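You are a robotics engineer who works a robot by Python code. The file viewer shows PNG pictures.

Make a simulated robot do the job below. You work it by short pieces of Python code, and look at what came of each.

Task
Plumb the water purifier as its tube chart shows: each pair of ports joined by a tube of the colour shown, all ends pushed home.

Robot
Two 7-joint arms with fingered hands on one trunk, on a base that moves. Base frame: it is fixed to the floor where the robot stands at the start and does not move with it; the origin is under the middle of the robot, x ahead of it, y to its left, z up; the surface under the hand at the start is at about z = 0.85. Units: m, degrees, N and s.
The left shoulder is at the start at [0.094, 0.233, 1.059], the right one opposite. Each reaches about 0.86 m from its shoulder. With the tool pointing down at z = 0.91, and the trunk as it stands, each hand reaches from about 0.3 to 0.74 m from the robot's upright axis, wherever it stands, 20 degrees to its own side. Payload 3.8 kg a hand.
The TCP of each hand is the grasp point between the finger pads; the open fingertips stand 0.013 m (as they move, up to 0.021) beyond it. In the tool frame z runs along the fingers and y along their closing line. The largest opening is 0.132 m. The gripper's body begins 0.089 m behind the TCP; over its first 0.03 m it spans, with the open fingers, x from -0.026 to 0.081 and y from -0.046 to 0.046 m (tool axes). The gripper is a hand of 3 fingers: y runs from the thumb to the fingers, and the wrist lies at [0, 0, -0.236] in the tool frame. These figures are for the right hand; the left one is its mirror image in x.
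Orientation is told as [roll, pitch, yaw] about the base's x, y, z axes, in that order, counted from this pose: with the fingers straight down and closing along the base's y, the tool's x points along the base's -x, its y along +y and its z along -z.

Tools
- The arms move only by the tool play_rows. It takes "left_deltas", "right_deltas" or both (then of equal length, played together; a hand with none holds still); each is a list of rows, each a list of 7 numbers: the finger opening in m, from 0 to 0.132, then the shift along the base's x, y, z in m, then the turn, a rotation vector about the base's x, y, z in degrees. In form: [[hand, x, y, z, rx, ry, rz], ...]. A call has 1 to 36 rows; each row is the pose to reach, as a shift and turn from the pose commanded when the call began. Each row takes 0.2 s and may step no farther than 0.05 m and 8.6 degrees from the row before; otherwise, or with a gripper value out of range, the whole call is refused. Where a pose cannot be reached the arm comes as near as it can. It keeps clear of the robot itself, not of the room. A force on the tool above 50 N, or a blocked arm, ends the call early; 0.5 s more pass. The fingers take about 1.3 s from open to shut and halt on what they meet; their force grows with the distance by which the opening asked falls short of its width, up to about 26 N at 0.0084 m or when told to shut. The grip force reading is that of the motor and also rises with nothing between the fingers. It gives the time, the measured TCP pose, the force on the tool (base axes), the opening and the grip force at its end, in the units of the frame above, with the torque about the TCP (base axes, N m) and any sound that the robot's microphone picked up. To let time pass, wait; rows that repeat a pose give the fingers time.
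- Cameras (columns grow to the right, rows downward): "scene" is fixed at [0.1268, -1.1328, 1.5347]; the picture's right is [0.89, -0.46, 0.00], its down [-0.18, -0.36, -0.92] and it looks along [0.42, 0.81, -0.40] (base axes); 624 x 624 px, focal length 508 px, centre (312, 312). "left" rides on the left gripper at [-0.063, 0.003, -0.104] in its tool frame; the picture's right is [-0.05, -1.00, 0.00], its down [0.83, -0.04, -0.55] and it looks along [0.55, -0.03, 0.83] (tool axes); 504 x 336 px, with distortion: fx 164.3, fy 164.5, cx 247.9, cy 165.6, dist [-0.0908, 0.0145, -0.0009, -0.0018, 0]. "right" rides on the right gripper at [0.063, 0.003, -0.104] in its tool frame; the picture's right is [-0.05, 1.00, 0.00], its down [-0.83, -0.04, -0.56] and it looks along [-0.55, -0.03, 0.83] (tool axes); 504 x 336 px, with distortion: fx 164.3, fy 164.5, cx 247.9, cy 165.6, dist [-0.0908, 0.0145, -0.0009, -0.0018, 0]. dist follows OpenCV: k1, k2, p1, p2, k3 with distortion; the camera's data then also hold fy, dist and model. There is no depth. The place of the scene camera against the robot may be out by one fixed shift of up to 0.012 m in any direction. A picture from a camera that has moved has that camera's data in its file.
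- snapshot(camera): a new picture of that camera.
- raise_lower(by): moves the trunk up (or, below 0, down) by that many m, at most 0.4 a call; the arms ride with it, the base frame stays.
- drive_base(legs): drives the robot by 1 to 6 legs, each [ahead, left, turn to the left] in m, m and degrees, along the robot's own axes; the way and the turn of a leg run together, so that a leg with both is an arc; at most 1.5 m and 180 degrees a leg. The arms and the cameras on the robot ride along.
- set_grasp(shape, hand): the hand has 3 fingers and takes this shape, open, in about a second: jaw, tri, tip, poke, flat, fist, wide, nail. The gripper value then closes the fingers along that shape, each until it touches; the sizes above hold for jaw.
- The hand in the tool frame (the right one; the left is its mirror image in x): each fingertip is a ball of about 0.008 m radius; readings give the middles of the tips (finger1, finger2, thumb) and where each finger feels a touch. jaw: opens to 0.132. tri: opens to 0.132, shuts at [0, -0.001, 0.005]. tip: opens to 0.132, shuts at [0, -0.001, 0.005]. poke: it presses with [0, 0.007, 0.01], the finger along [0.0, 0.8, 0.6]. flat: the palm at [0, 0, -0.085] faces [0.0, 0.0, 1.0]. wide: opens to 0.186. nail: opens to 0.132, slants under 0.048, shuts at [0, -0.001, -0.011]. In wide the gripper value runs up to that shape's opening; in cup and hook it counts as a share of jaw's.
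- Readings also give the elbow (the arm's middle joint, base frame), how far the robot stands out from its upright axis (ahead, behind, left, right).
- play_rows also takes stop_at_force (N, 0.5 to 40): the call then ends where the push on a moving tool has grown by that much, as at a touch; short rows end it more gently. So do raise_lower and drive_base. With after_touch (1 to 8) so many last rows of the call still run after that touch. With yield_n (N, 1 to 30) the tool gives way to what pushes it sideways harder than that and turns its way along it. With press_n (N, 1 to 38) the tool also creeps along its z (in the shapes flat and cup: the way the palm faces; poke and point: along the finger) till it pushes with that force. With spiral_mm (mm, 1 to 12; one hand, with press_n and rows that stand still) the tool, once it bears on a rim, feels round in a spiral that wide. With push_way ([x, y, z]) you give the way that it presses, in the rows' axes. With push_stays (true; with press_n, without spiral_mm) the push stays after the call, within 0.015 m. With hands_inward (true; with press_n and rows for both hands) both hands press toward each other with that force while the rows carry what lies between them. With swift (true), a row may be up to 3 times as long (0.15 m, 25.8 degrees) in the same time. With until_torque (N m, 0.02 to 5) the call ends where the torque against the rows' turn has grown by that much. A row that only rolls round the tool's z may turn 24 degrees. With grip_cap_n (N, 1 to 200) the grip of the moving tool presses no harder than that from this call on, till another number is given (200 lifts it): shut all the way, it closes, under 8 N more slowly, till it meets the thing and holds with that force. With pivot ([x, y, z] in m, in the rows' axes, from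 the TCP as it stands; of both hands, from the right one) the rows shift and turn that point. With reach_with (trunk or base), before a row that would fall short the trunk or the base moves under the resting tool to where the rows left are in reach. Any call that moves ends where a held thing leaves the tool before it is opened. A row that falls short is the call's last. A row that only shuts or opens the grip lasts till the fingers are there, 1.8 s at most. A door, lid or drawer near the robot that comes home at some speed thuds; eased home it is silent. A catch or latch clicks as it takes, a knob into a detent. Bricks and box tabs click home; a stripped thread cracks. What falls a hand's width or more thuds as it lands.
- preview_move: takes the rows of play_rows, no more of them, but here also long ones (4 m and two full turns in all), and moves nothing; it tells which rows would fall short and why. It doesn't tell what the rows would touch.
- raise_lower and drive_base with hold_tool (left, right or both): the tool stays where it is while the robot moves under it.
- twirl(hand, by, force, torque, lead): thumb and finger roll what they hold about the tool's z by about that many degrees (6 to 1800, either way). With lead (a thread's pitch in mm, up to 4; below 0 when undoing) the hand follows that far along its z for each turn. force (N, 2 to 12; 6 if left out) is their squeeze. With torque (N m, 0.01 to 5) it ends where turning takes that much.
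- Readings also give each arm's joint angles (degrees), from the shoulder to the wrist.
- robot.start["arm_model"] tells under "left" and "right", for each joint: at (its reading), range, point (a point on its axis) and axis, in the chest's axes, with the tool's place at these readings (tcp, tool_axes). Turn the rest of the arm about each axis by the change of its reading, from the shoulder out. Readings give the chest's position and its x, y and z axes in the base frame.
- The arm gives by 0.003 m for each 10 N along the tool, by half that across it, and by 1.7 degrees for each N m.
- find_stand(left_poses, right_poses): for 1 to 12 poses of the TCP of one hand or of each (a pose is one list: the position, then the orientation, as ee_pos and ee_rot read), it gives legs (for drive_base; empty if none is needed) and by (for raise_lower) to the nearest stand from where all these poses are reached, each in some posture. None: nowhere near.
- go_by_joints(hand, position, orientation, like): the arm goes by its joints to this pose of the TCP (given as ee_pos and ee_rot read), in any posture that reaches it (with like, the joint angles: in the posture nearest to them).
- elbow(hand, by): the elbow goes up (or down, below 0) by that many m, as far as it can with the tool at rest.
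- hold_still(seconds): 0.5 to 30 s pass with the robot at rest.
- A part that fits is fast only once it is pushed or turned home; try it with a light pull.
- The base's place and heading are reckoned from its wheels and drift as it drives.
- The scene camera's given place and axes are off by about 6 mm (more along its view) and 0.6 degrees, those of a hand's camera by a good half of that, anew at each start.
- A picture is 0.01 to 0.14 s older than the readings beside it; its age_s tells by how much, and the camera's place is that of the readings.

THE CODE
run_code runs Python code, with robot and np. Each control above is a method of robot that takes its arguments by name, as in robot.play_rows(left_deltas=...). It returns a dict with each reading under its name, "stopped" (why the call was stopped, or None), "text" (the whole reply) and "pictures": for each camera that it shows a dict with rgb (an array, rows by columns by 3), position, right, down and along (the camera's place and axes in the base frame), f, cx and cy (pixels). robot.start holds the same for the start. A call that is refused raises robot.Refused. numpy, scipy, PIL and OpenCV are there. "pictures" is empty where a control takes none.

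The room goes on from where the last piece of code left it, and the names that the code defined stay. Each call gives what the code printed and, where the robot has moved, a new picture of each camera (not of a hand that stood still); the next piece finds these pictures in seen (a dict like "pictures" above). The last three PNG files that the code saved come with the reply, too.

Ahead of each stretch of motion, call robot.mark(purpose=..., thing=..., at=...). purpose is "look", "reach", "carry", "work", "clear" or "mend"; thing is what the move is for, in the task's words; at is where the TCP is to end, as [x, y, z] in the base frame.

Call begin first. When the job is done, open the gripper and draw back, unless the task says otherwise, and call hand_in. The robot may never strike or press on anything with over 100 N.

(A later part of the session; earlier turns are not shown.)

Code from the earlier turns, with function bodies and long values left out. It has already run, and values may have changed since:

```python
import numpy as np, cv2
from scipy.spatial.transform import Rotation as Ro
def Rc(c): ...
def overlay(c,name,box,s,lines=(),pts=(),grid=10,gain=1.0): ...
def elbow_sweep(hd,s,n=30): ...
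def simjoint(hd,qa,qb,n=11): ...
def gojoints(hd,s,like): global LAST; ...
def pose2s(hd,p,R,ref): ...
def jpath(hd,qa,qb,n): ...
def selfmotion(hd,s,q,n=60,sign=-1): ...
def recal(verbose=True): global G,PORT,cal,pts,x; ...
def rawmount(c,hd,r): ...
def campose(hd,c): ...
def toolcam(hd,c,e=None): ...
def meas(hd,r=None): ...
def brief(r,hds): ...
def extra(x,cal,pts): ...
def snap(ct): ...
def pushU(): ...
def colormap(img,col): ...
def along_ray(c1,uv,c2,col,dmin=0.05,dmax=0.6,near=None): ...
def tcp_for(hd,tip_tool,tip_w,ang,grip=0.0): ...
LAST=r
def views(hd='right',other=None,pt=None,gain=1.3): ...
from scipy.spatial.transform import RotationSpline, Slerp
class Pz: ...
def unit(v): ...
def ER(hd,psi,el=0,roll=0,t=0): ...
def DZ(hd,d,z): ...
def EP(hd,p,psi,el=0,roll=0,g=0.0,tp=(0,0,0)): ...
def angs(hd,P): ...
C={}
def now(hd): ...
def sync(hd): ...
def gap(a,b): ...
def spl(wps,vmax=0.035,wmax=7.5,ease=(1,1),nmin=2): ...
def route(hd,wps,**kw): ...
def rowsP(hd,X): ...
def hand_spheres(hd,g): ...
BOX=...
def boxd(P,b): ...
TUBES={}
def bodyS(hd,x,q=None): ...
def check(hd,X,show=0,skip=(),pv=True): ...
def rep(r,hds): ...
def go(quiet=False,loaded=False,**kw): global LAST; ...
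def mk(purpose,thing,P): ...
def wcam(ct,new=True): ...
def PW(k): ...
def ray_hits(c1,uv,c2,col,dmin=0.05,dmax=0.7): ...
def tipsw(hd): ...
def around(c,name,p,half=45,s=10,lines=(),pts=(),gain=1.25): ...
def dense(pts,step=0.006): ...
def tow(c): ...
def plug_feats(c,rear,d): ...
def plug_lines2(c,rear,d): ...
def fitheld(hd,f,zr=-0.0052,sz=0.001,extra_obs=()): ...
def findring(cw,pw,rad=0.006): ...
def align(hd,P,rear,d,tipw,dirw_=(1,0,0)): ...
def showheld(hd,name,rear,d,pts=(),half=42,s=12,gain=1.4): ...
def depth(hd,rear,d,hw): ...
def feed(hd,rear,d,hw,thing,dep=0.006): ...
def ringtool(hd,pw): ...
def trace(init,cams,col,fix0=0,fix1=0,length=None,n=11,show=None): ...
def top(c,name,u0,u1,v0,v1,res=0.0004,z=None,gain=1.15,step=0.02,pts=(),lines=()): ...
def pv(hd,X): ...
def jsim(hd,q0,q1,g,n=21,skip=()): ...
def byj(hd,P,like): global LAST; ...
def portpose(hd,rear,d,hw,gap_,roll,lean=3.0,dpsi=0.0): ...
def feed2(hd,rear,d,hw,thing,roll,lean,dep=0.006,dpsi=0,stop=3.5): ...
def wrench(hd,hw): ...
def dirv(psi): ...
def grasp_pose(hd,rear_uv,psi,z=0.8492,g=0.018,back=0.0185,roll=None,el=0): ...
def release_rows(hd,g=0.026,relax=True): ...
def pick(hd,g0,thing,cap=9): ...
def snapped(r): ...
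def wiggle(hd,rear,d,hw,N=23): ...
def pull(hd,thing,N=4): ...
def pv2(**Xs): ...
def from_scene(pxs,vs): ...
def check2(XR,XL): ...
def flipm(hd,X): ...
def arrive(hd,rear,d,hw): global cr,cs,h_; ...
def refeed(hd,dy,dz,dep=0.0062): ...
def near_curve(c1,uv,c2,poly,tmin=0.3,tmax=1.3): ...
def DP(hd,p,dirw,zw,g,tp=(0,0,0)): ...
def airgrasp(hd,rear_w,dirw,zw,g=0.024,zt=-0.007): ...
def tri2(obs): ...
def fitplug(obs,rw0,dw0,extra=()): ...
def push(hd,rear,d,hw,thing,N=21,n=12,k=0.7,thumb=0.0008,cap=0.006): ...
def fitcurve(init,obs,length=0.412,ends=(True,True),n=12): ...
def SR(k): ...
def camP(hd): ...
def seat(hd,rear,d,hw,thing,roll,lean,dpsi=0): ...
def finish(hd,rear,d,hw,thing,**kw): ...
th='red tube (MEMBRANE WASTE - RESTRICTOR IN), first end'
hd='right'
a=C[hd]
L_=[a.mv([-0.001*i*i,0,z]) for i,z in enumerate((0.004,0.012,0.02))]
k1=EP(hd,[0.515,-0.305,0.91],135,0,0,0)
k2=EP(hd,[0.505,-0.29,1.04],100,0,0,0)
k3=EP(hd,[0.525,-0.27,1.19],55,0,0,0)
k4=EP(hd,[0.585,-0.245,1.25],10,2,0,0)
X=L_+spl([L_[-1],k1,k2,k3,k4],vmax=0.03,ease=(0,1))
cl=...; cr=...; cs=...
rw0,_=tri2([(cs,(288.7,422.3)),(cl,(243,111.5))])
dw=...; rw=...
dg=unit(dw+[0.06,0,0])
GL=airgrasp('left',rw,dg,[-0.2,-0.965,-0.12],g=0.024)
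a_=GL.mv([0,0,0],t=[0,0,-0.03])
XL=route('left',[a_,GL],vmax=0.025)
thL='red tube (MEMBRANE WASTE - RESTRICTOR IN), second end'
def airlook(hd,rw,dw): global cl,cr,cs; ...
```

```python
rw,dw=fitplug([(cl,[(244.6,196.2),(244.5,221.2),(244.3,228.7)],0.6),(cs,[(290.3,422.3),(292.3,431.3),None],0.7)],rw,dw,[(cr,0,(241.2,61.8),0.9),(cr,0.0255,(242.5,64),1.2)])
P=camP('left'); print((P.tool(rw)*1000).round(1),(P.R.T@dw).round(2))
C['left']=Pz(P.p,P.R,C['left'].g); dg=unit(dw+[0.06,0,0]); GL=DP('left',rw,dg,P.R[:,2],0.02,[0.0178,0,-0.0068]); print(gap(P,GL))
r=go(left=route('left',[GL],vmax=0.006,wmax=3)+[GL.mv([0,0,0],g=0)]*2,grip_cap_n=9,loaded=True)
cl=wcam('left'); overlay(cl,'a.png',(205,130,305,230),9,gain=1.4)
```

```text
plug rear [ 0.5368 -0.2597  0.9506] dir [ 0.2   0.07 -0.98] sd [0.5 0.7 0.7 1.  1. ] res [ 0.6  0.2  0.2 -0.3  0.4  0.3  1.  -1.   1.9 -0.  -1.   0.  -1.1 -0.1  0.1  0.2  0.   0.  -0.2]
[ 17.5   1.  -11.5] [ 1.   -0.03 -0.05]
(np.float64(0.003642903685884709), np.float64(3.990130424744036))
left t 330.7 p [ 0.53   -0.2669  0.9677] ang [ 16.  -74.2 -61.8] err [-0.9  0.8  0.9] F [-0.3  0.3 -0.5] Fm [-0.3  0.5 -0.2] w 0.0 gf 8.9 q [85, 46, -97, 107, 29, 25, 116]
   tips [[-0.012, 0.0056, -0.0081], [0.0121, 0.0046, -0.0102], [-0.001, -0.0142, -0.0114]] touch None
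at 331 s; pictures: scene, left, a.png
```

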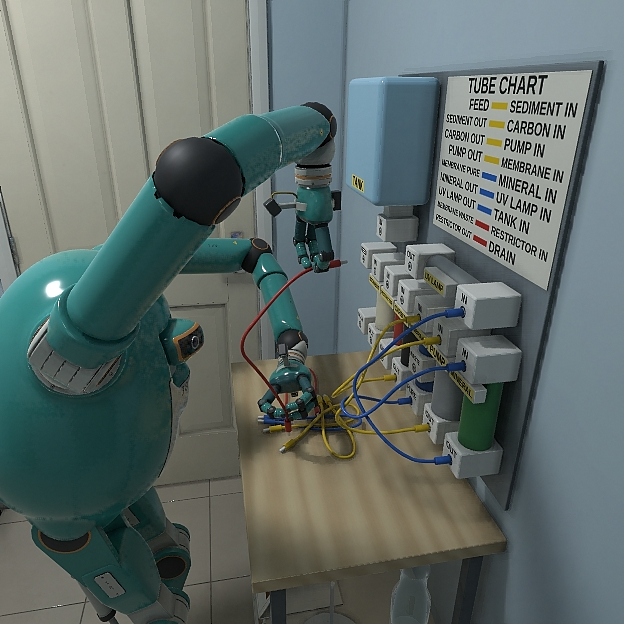

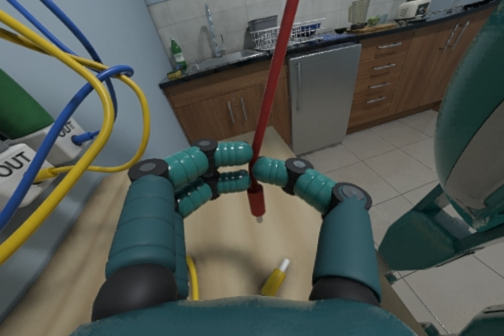

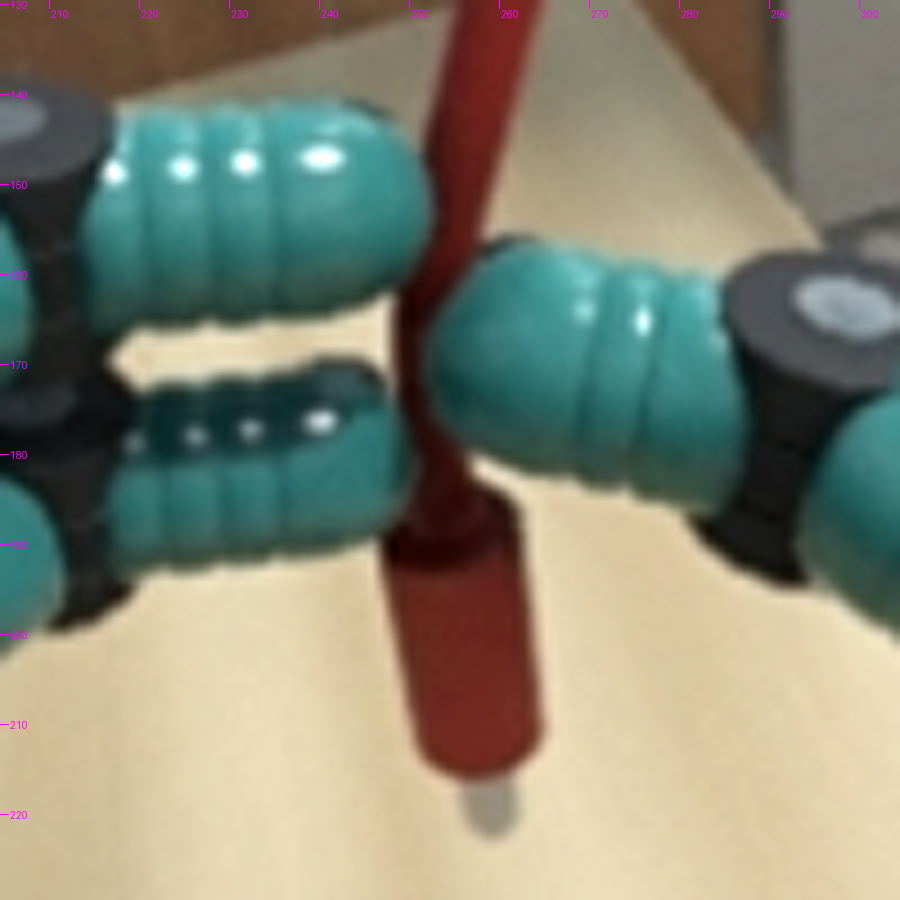

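```python
rl,dl=fitheld('left',[(254.7,193.2),(258.0,216.3),(259.3,222.8)],zr=-0.0072)
hwL=PW('waste'); pL=portpose('left',rl,dl,hwL,0.02,-62,4.5); a=C['left']
def RI(a,b,t): return Slerp([0,1],Ro.from_matrix([a.R,b.R]))(t).as_matrix()
XL=route('left',[Pz([0.555,-0.225,1.03],RI(a,pL,0.35),0),Pz([0.62,-0.22,1.075],RI(a,pL,0.75),0),Pz(pL.p+[-0.025,0.016,0.018],RI(a,pL,0.97),0),pL],vmax=0.025,wmax=7)
check('left',XL+[portpose('left',rl,dl,hwL,-0.0154,-62,4.5)],show=4); check2([C['right']],XL)
if check('left',XL):
    mk('carry',thL,pL); r=go(left=XL); hL=arrive('left',rl,dl,hwL)
    cr=wcam('right'); P=camP('left'); around(cr,'c.png',P.at(rl+dl*0.04),(30,30),15,plug_lines2(cr,P.at(rl),P.R@dl),[hL],1.3)
```

```text
held: rear [18.2 -5.6 -7.3] yaw,pitch [-10.7   0.2] tip [ 58.4 -13.1  -7.1] res [-0.   0.2  0.3 -0.7 -0.2  0.4 -0.1  0. ]
   0 [87, 47, -98, 108, 29, 26, 115] 0.0
   4 [101, 56, -102, 113, 20, 25, 109] 0.0
   8 [111, 58, -103, 110, 7, 24, 105] 0.0
   12 [111, 50, -101, 98, -6, 21, 97] 0.0
   16 [105, 40, -96, 79, -12, 27, 92] 0.0
left rows 17 margin 31 ikerr 0.0 q end [105, 40, -96, 79, -12, 27, 92] {'unit': (0.007, 16, 39), 'Y1': (0.018, 14, 6)}
   every row is in reach
arm gap min 0.108 at 9
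left rows 16 margin 31 ikerr 0.0 q end [107, 44, -98, 89, -11, 21, 93] {'Y1': (0.018, 14, 6)}
   every row is in reach
left t 334.7 p [ 0.6967 -0.2752  1.0403] ang [ -1.2  11.4 -61.9] err [-2.7 -0.5  0.4] F [-0.7 -0.4 -0.3] Fm  w 0.0 gf 9.0 q [108, 44, -100, 90, -6, 20, 89]
   tips [[-0.0111, 0.0062, -0.0106], [0.0121, 0.0046, -0.0102], [-0.0002, -0.0111, -0.0115]] touch None
ring [ 0.  -2.4 -0.2] 0.59
at 335 s; pictures: scene, left, a.png, b.png, c.png
```

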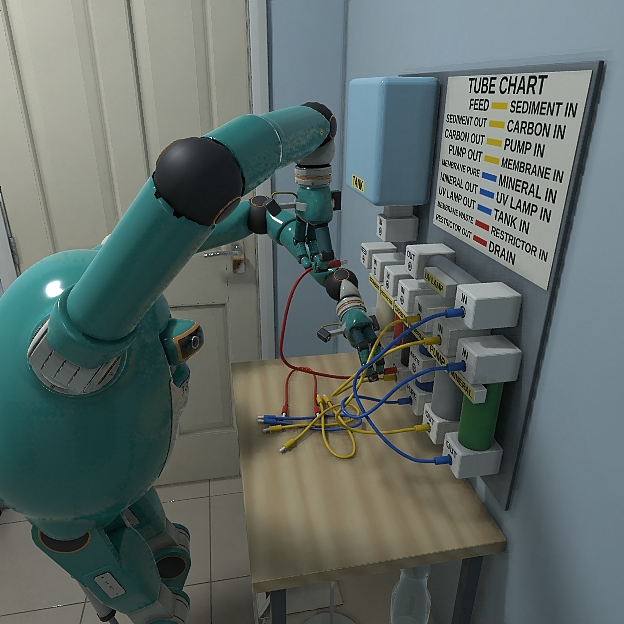

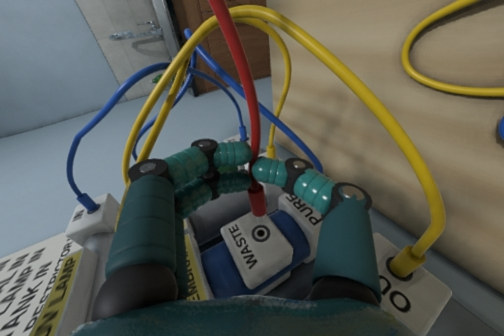

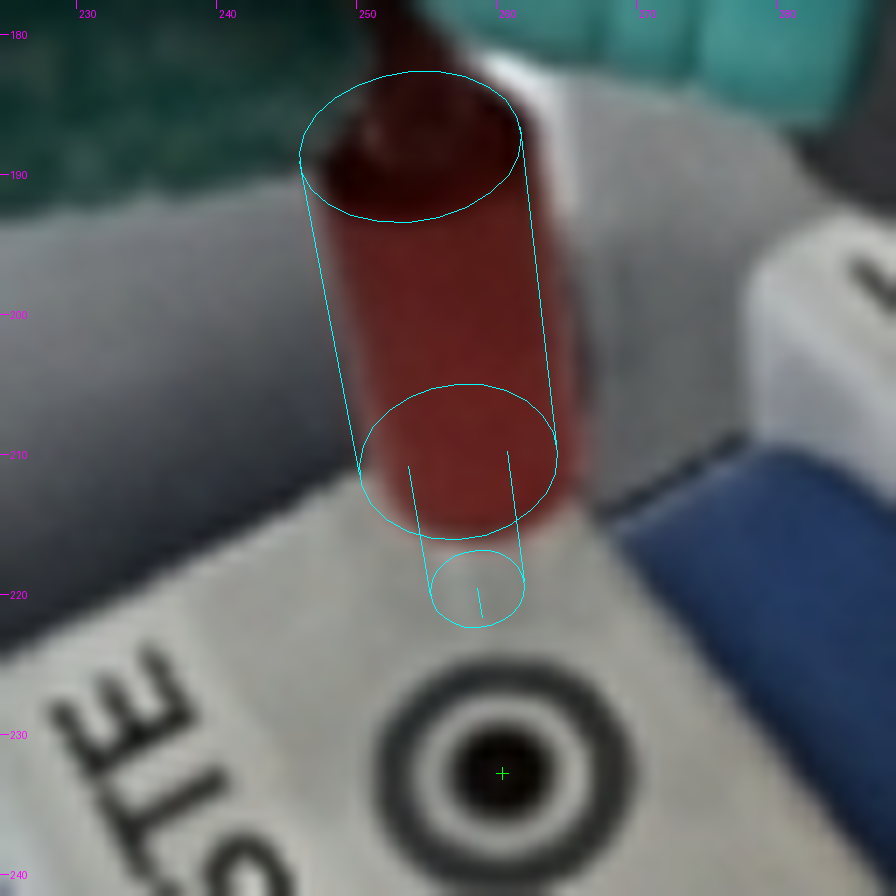

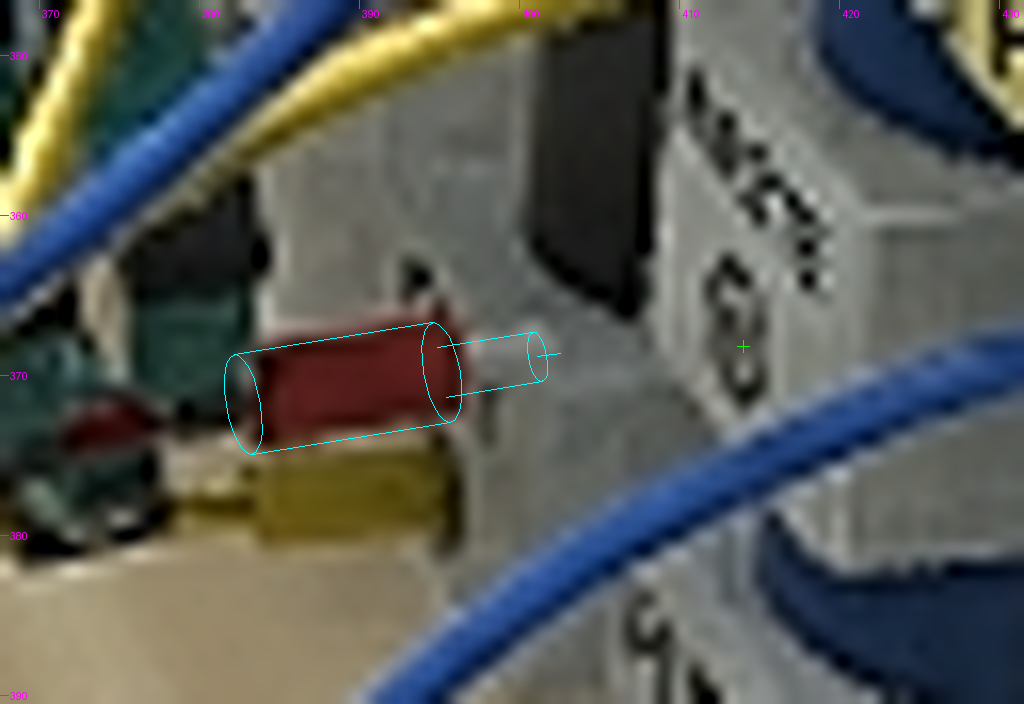

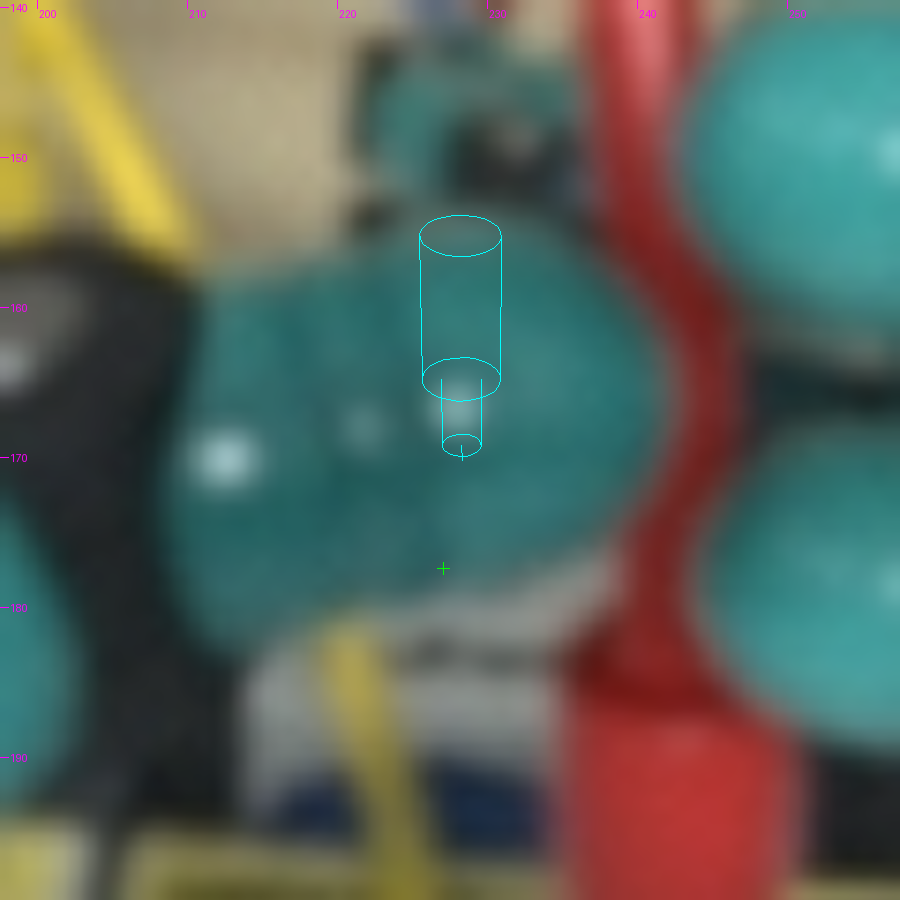

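```python
rl,dl=fitheld('left',[(255.6,193.2),(259.3,216.6),(260.6,223.2)],zr=-0.007)
def seat(hd,rear,d,hw,thing,roll,lean,dpsi=0):
    C[hd]=camP(hd); print('tip-hole',((C[hd].at(rear+d*0.0409)-hw)*1000).round(1))
    dp=feed2(hd,rear,d,hw,thing,roll,lean,dpsi=dpsi); ok=False
    if dp[0]>3.2 or not LAST['stopped'] and dp[0]>2.5: return finish(hd,rear,d,hw,thing)
    c=wcam(hd); showheld(hd,'a.png',rear,d,[hw],half=32,s=14,gain=1.4); cs=wcam('scene'); around(cs,'b.png',hw,(32,22),16,(),[hw],1.3); print('SNAP',ok); return ok
ok=seat('left',rl,dl,hL,'red tube at MEMBRANE WASTE',-62,4.5)
```

```text
held: rear [18.4 -6.3 -7.1] yaw,pitch [-11.4  -0.6] tip [ 58.5 -14.3  -7.5] res [-0.   0.3  0.1 -0.7 -0.1  0.5 -0.1 -0. ]
tip-hole [-22.3   2.6  -0.4]
left t 336.7 p [ 0.7247 -0.278   1.0423] ang [ -1.2  12.  -61.4] err [-0.3 -0.4  2.4] F [-1.7 -0.9  0.5] Fm  w 0.0 gf 9.4 q [108, 40, -100, 82, -6, 25, 88]
   tips [[-0.0111, 0.0062, -0.0106], [0.0121, 0.0046, -0.0102], [-0.0002, -0.0111, -0.0115]] touch None
depth [ 5.6 -0.1  2.3]
side shift [0.  2.7 0.4]
left t 339.4 p [ 0.7351 -0.2765  1.0416] ang [ -1.9  12.1 -61.6] err [10.1 -1.6  1.3] F [-19.7   1.4   1.5] Fm [-19.1   0.9   1.1] w 0.0 gf 9.3 q [107, 39, -99, 78, -6, 28, 87]
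   tips [[-0.0111, 0.0062, -0.0106], [0.0122, 0.0061, -0.0111], [0.0004, -0.0101, -0.0116]] touch [None, [0.015, 0.0012, -0.0104], None]
depth [16.2  0.7  1.7]
F [-19.1   0.9   1.1] M at hole [ 0.016 -0.011 -0.046]
SNAP False
at 339 s; pictures: scene, left, a.png, b.png
```

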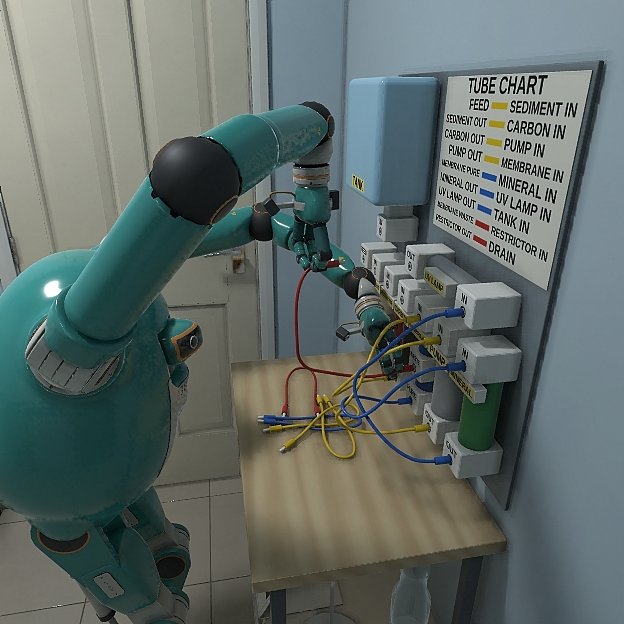

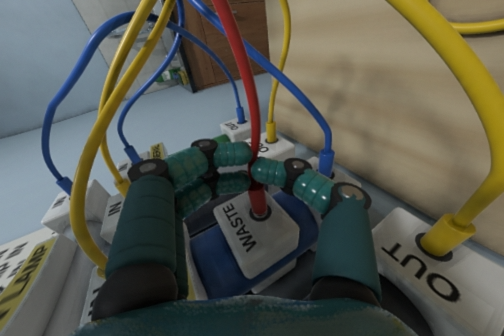

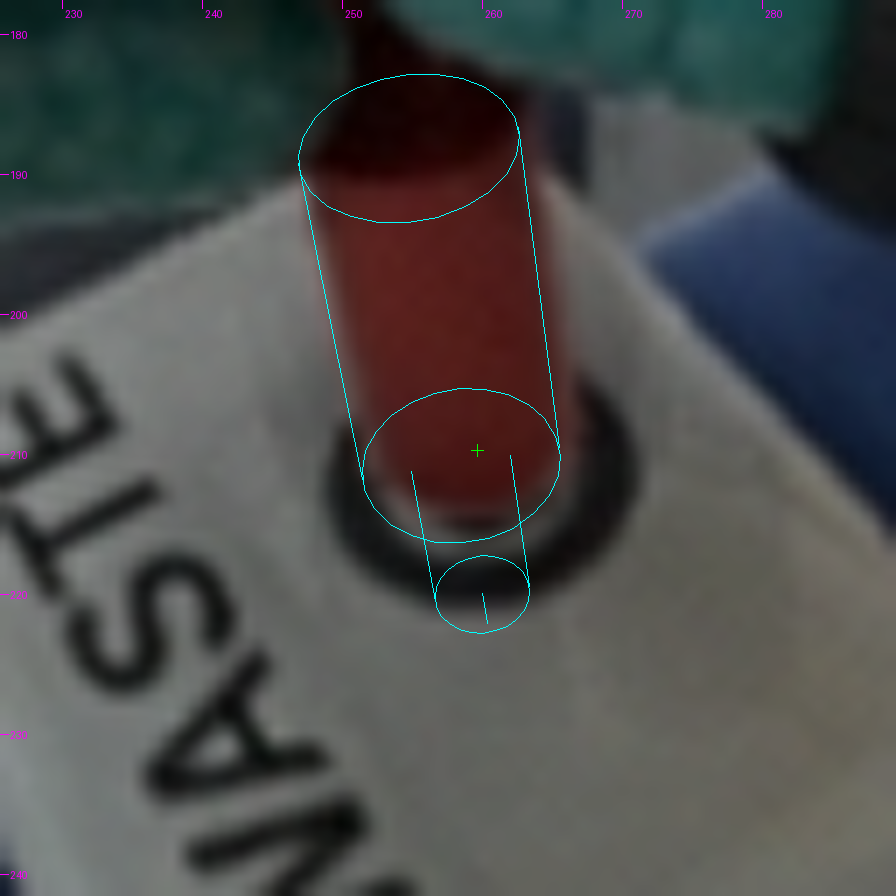

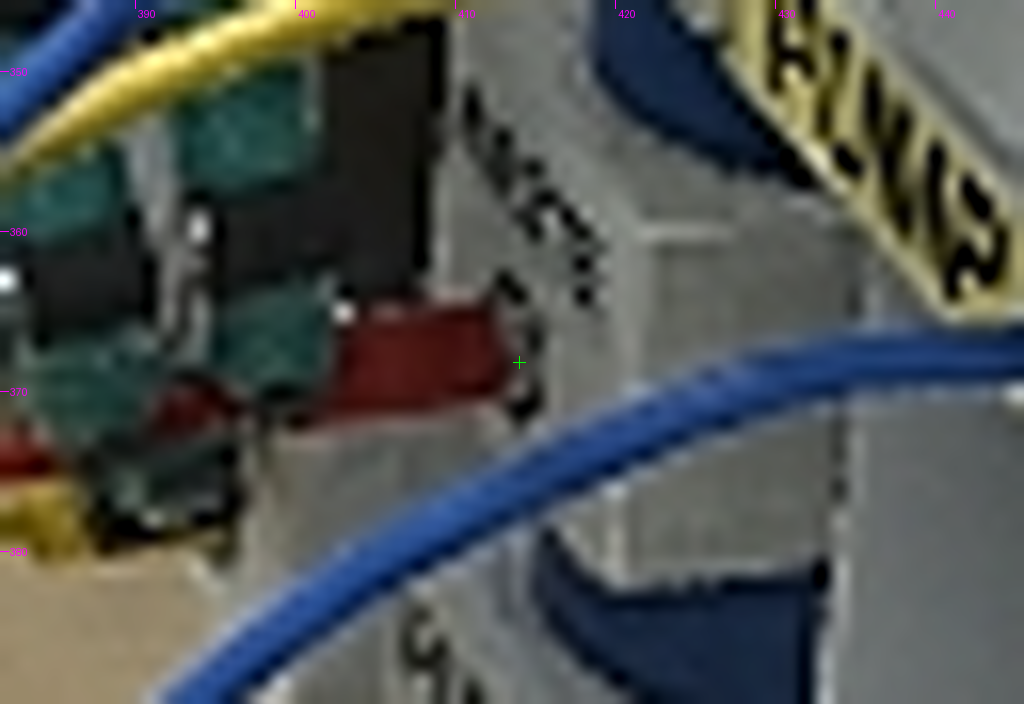

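```python
r=wiggle('left',rl,dl,hL); ok=snapped(r)
if ok: pull('left','red tube at MEMBRANE WASTE')
cl=wcam('left'); showheld('left','a.png',rl,dl,[hL],half=32,s=12,gain=1.6); overlay(cl,'b.png',(400,190,500,280),9,gain=1.4); overlay(cl,'c.png',(225,105,350,190),8,gain=1.4); print(ok)
```

```text
left t 341.5 p [ 0.7401 -0.2767  1.0424] ang [ -2.   12.2 -61.3] err [ 5.  -1.   1.3] F [-22.1   0.3   1.9] Fm  w 0.0 gf 9.1 q [107, 38, -99, 76, -6, 30, 87]
   tips [[-0.0111, 0.0062, -0.0106], [0.0122, 0.0061, -0.0111], [0.0004, -0.0101, -0.0116]] touch [None, [0.0138, 0.001, -0.0114], None]
  >> heard: snap
depth [21.2  0.3  2.6]
F [-22.1   0.3   1.9] M at hole [ 0.04  -0.008 -0.025]
left t 343.0 p [ 0.7316 -0.2746  1.0417] ang [ -1.1  12.6 -61.6] err [-3.7  2.2 -0.7] F [ 5.4 -0.1  0.1] Fm [ 1.7 -0.7  0.4] w 0.0 gf 9.2 q [107, 41, -100, 81, -6, 26, 88]
   tips [[-0.0111, 0.0062, -0.0106], [0.012, 0.0049, -0.0089], [-0.0005, -0.011, -0.0109]] touch None
pull moved mm -8.6
True
at 343 s; pictures: scene, right, left, a.png, b.png, c.png
```

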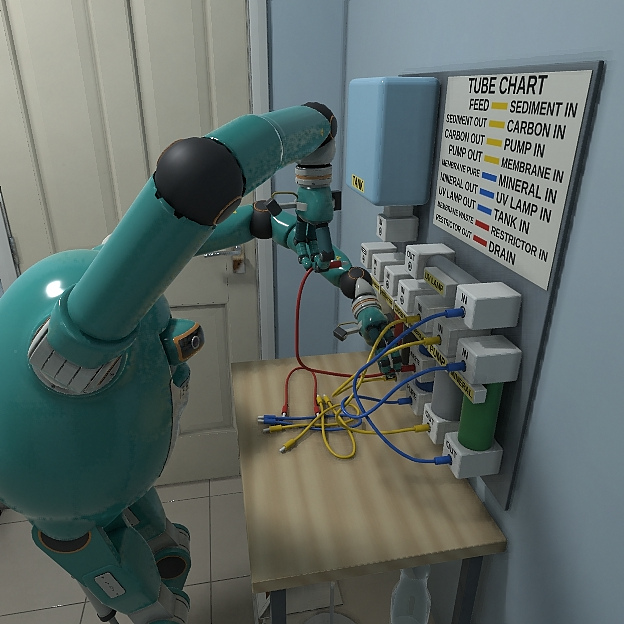

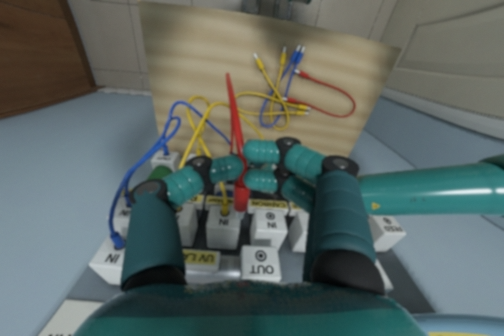

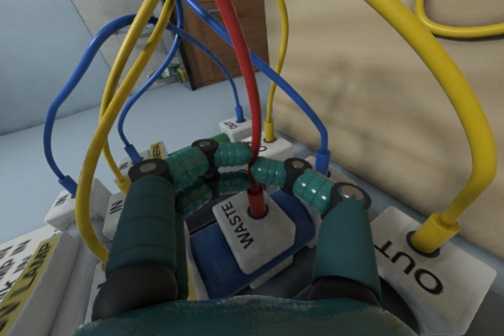

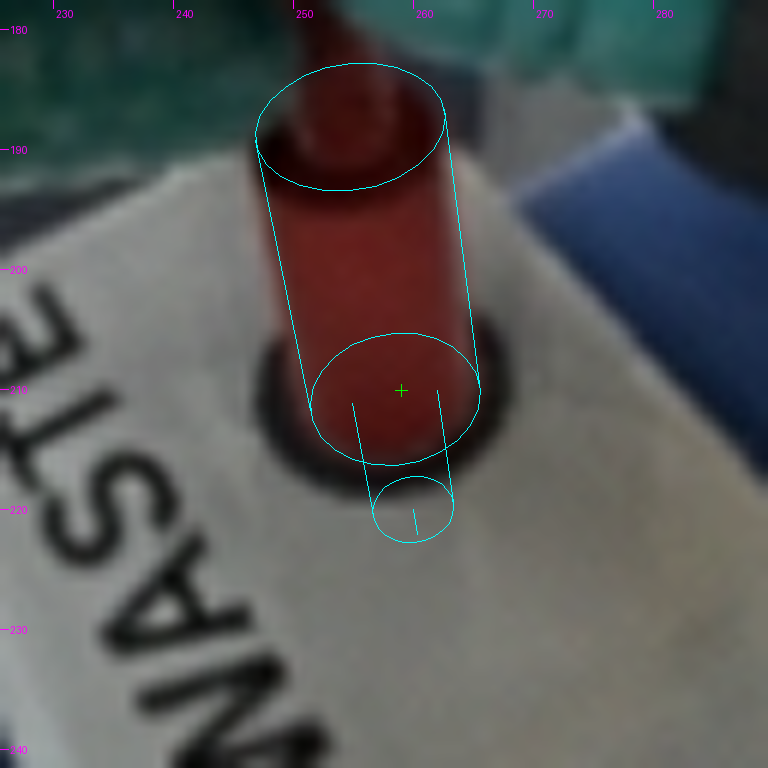

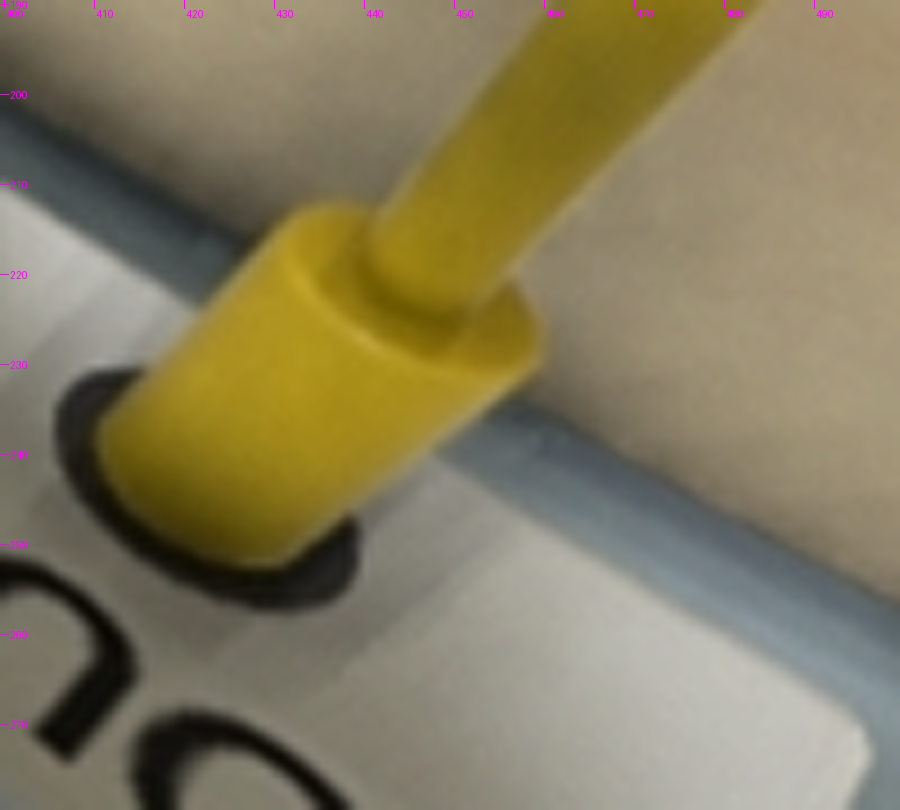

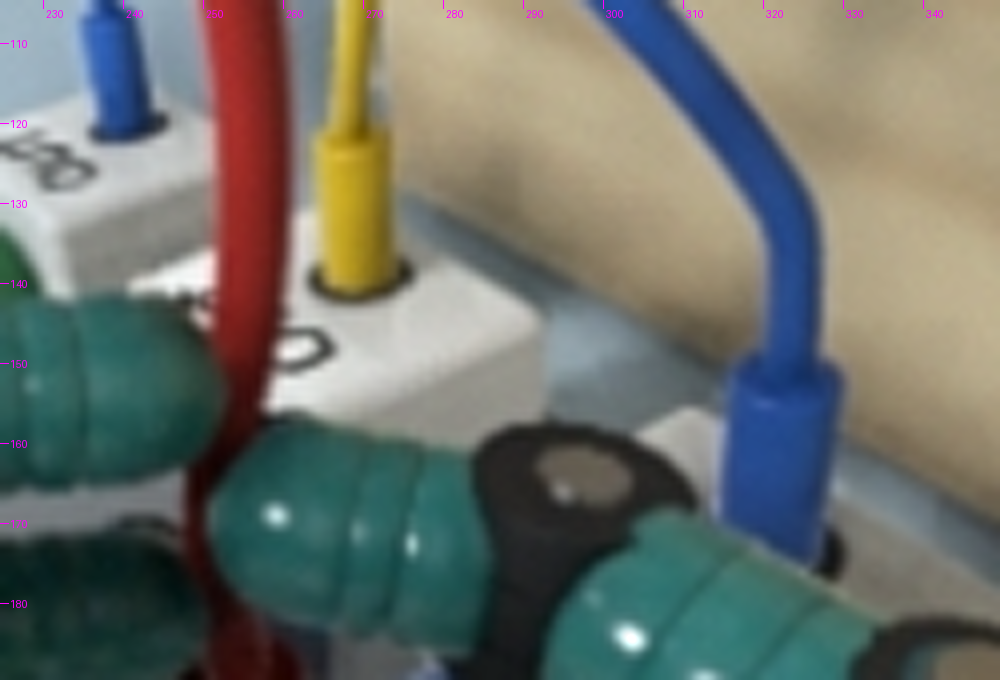

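```python
cr=wcam('right'); cs=wcam('scene'); top(cr,'a.png',0.46,0.76,-0.28,0.16,0.0004,step=0.02); overlay(cr,'b.png',(215,165,270,230),13,gain=1.3)
rear,d=fitheld('right',[(242.6,187.3),(242.3,212.3),(242.6,221.0)],zr=-0.0075)
BOX['tank']=([0.738,-0.118,1.31],[0.9,0.14,1.62])
hwR=PW('res_in'); pe=portpose('right',rear,d,hwR,0.02,27,5); pf=portpose('right',rear,d,hwR,-0.0154,27,5)
XR=route('right',[Pz([0.625,-0.16,1.215],RI(C['right'],pe,0.6),0),pe.mv([-0.025,-0.012,0.018]),pe],vmax=0.022)
check('right',XR+[pf],show=3,pv=False)
R_=release_rows('left'); o=R_[-1]; b=o.mv([-0.003,0,0.002],t=[0,0,-0.03])
hvL=grasp_pose('left',(0.553,-0.073),-105,z=0.885)
XL=R_+spl([o,b,EP('left',[0.655,-0.13,1.08],-10,5,-50,0.024),EP('left',[0.575,-0.035,1.02],-55,0,-20,0.022),EP('left',[0.558,-0.045,0.93],-95,0,-4,0.02),hvL])
check('left',XL,show=4,pv=False); XR=[C['right']]*(len(XL)-len(XR))+XR; check2(XR,XL); print(len(XL),pv2(right=XR+[pf],left=XL)[:200])
```

```text
held: rear [-17.   -2.8  -7.5] yaw,pitch [-4.  -4.4] tip [-57.6  -5.6 -10.7] res [-0.1 -0.   0.4  0.1 -0.3 -0.1 -0.  -0.4]
   0 [144, 57, -94, 91, 133, -95, -37] 0.0
   3 [131, 54, -79, 90, 126, -90, -29] 0.0
   6 [121, 49, -72, 88, 119, -83, -25] 0.0
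   9 [114, 43, -68, 84, 112, -77, -24] 0.0
   12 [110, 38, -66, 77, 107, -77, -27] 0.0
   13 [110, 33, -65, 66, 107, -79, -34] 0.0
right rows 14 margin 20 ikerr 0.0 q end [110, 33, -65, 66, 107, -79, -34] {'unit': (0.021, 13, 9), 'uv': (0.025, 13, 28), 'tin': (0.026, 13, 15), 'tank': (0.01, 13, 34), 'other': (-0.044, 12, 10)}
   0 [107, 41, -99, 81, -8, 25, 88] 0.0
   4 [111, 52, -100, 89, -14, 33, 96] 0.0
   8 [114, 65, -99, 98, -28, 54, 102] 0.0
   12 [112, 66, -93, 103, -45, 72, 95] 0.0
   16 [110, 60, -91, 110, -62, 76, 86] 0.0
   20 [104, 54, -93, 117, -82, 72, 74] 0.0
   22 [100, 51, -94, 117, -89, 70, 71] 0.0
left rows 23 margin 27 ikerr 0.0 q end [100, 51, -94, 117, -89, 70, 71] {'unit': (0.01, 0, 39), 'tin': (0.028, 3, 36), 'Y1': (0.019, 2, 6)}
arm gap min 0.021 at 18
23 every row is in reach
left fingertips at the last pose, as now bent (base frame): [[0.52, -0.189, 0.894], [0.509, -0.21, 0.894], [0.529, -0.208, 0.894]]
right fingertips at the last pose, as now bent
at 343 s; pictures: scene, a.png, b.png
```

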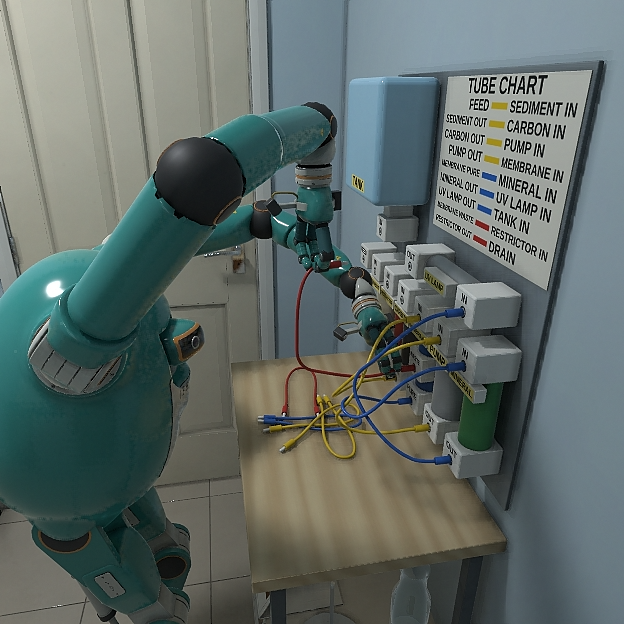

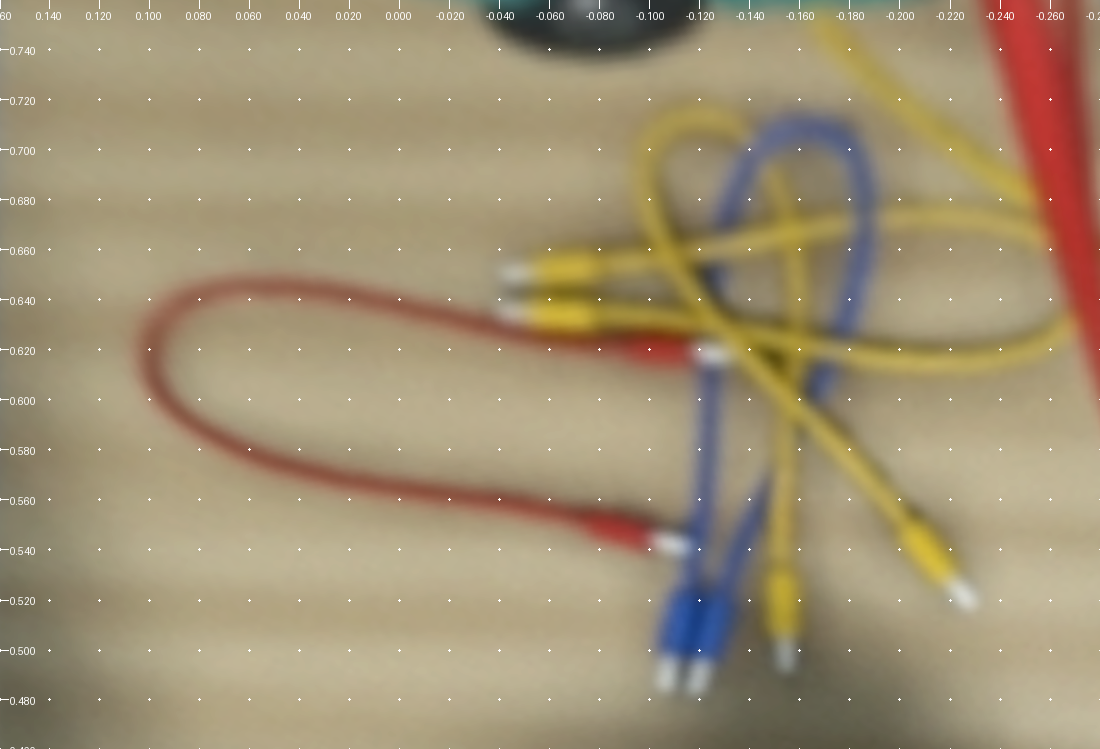

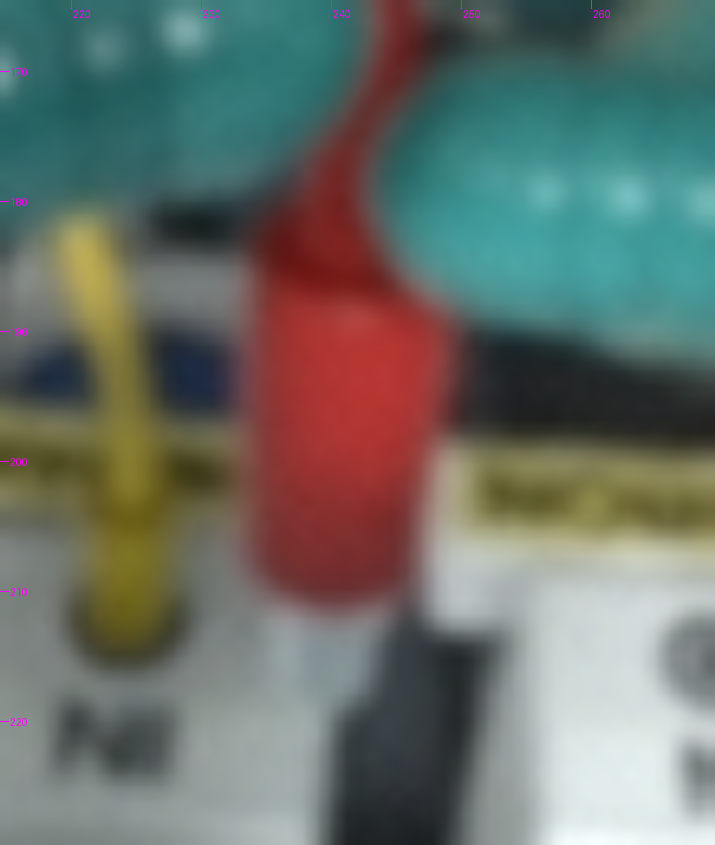

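```python
import inspect
from PIL import Image
for n in ['scene','left','right']:
    p=robot.snapshot(camera=n)['pictures'][n]
    im=Image.fromarray(p['rgb']); im=im.resize((im.width*2,im.height*2),Image.LANCZOS); im.save(n+'_s.png')
print(list(TUBES.keys()))
```

```text
['B1', 'Y1', 'B3', 'Y2']
at 343 s; pictures: scene_s.png, left_s.png, right_s.png
```

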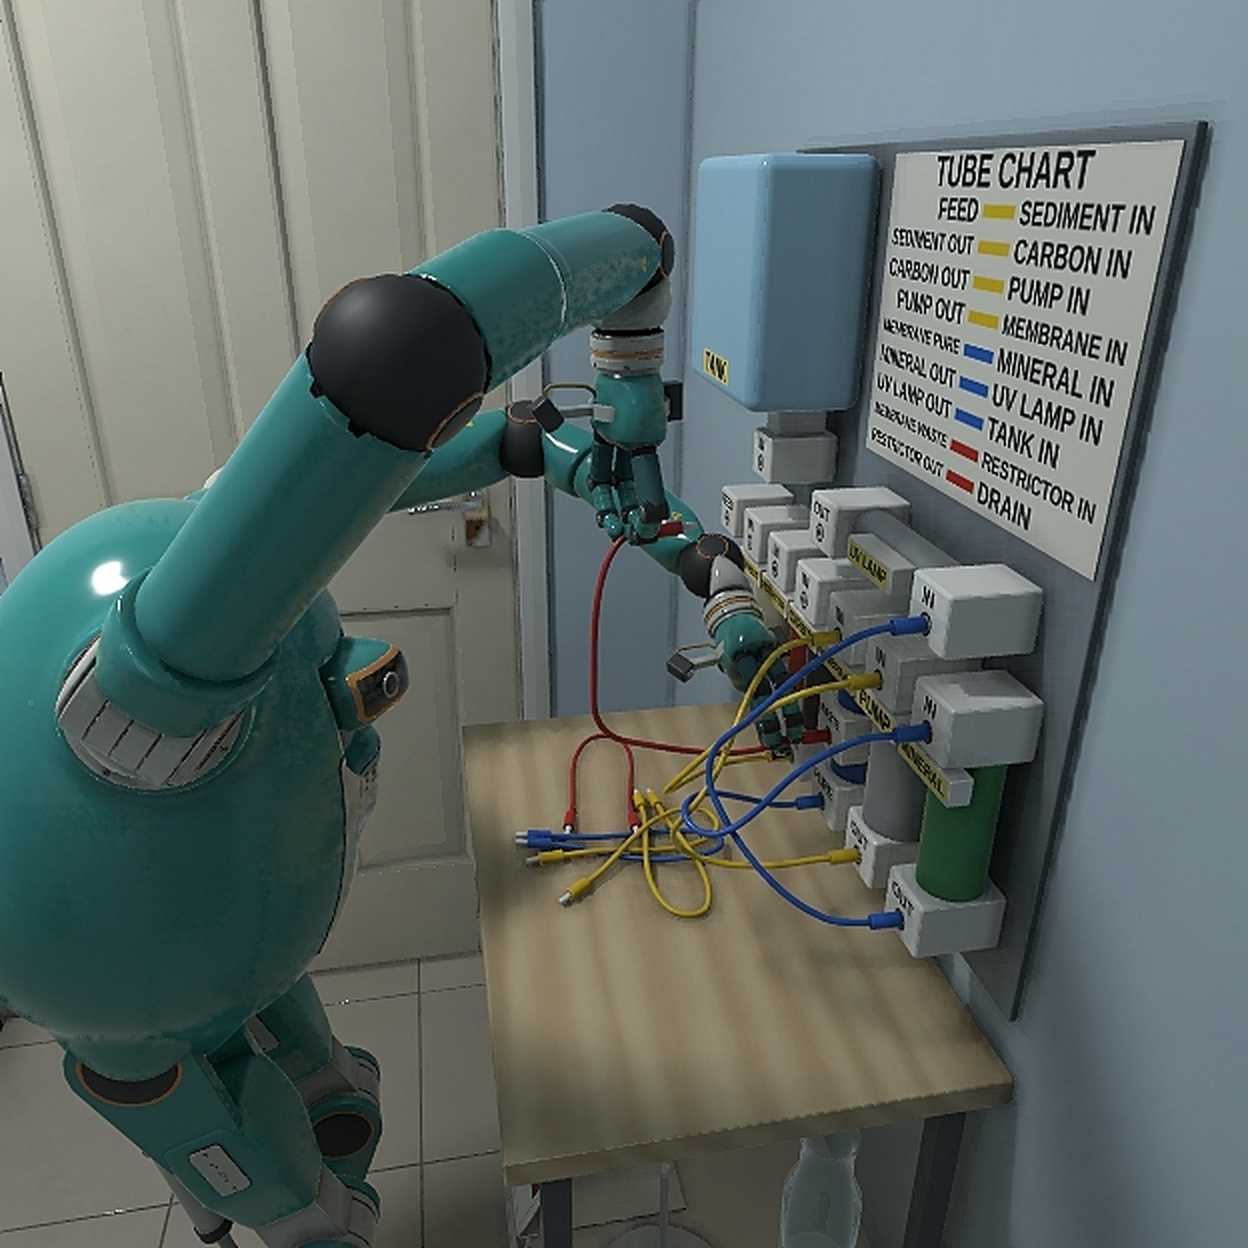

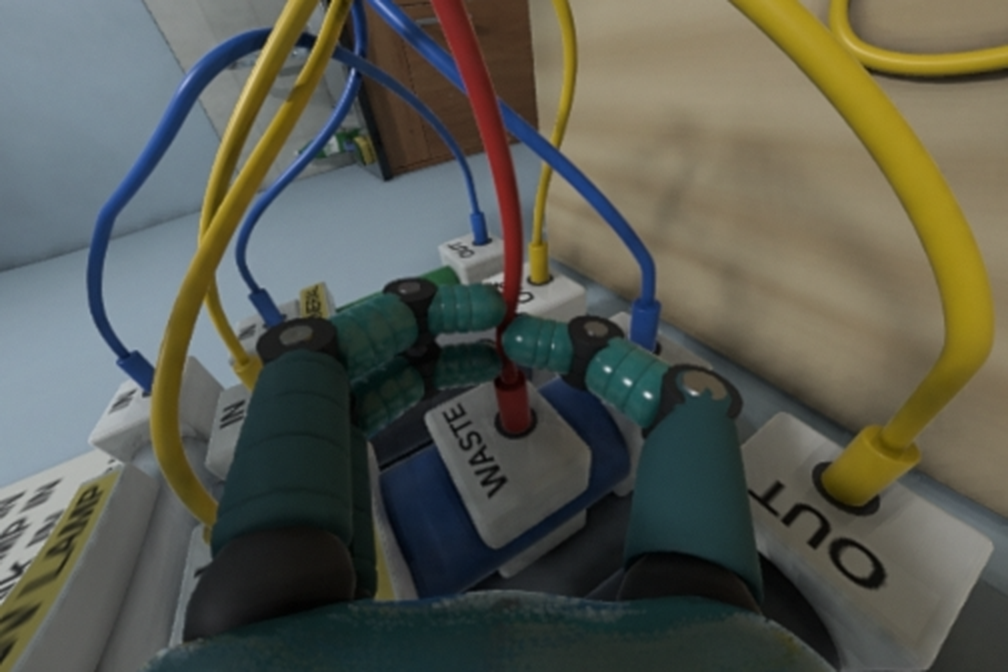

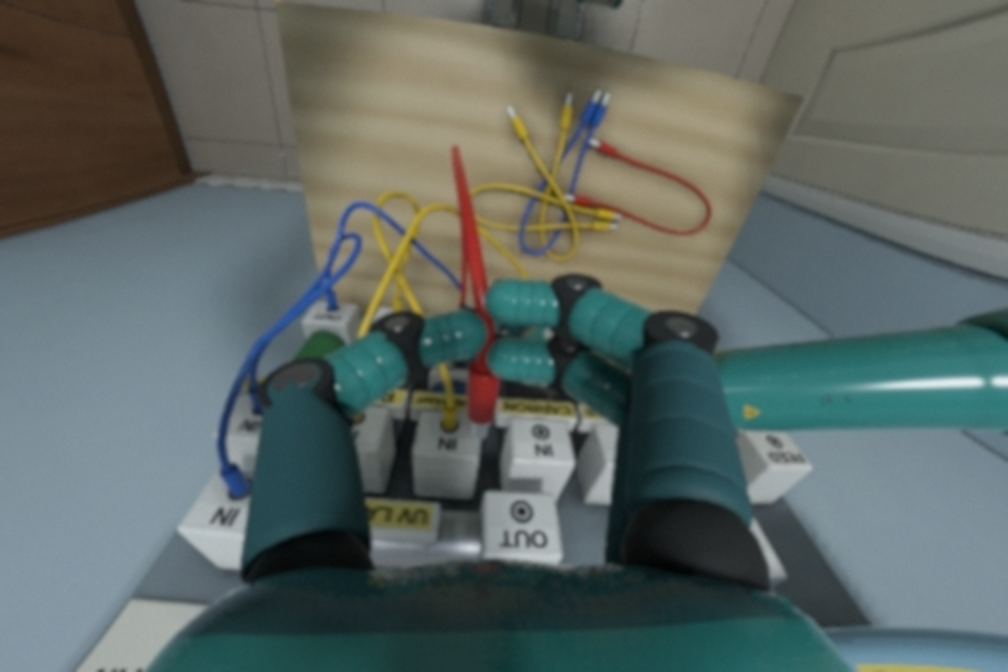

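```python
cr=wcam('right'); cs=wcam('scene'); cl=wcam('left')
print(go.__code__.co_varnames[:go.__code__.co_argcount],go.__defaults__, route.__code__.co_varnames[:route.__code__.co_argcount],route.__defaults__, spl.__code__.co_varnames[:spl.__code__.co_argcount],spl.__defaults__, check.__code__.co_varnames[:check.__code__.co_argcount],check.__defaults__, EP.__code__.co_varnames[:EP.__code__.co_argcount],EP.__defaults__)
rear,d=fitheld('right',[(241.4,187.5),(240.0,211.8),(239.6,219.3)],zr=-0.0065)
showheld('right','a.png',rear,d,half=32,s=14)
P=now('right'); around(cs,'b.png',P.at(rear+d*0.035),(32,22),16,plug_lines2(cs,P.at(rear),P.R@d),[],1.3)
for x in XL: print(x.p.round(3),np.round(angs('left',x),0) if True else '',round(x.g,3))
print(len(XR))
```

```text
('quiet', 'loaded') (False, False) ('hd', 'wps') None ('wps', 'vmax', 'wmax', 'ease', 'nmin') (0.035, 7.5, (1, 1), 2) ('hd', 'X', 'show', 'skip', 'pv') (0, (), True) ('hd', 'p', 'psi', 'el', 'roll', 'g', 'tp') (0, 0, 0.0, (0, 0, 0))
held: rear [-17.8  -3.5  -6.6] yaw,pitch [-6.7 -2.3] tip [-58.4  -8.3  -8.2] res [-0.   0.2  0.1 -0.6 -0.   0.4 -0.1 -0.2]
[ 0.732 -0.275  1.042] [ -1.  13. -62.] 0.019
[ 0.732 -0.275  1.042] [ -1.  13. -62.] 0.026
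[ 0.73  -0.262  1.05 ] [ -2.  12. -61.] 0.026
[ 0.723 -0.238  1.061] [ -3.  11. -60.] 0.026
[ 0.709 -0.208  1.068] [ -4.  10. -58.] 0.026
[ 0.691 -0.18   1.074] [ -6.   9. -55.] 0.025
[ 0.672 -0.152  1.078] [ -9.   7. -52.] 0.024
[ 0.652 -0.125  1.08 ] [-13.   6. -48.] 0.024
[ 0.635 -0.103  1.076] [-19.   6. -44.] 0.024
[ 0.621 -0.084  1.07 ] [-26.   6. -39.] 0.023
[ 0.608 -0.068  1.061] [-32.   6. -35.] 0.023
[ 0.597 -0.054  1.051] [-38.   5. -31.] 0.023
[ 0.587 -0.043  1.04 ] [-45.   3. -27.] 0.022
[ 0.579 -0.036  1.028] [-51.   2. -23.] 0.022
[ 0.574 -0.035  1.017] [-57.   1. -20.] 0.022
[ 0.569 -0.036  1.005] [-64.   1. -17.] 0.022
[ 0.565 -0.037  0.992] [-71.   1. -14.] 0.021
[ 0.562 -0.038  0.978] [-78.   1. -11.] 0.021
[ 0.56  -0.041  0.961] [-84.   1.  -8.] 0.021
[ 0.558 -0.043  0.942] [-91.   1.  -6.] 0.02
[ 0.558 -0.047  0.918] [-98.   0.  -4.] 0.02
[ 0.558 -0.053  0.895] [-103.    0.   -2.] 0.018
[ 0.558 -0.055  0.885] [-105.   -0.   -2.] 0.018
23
at 343 s; pictures: a.png, b.png
```

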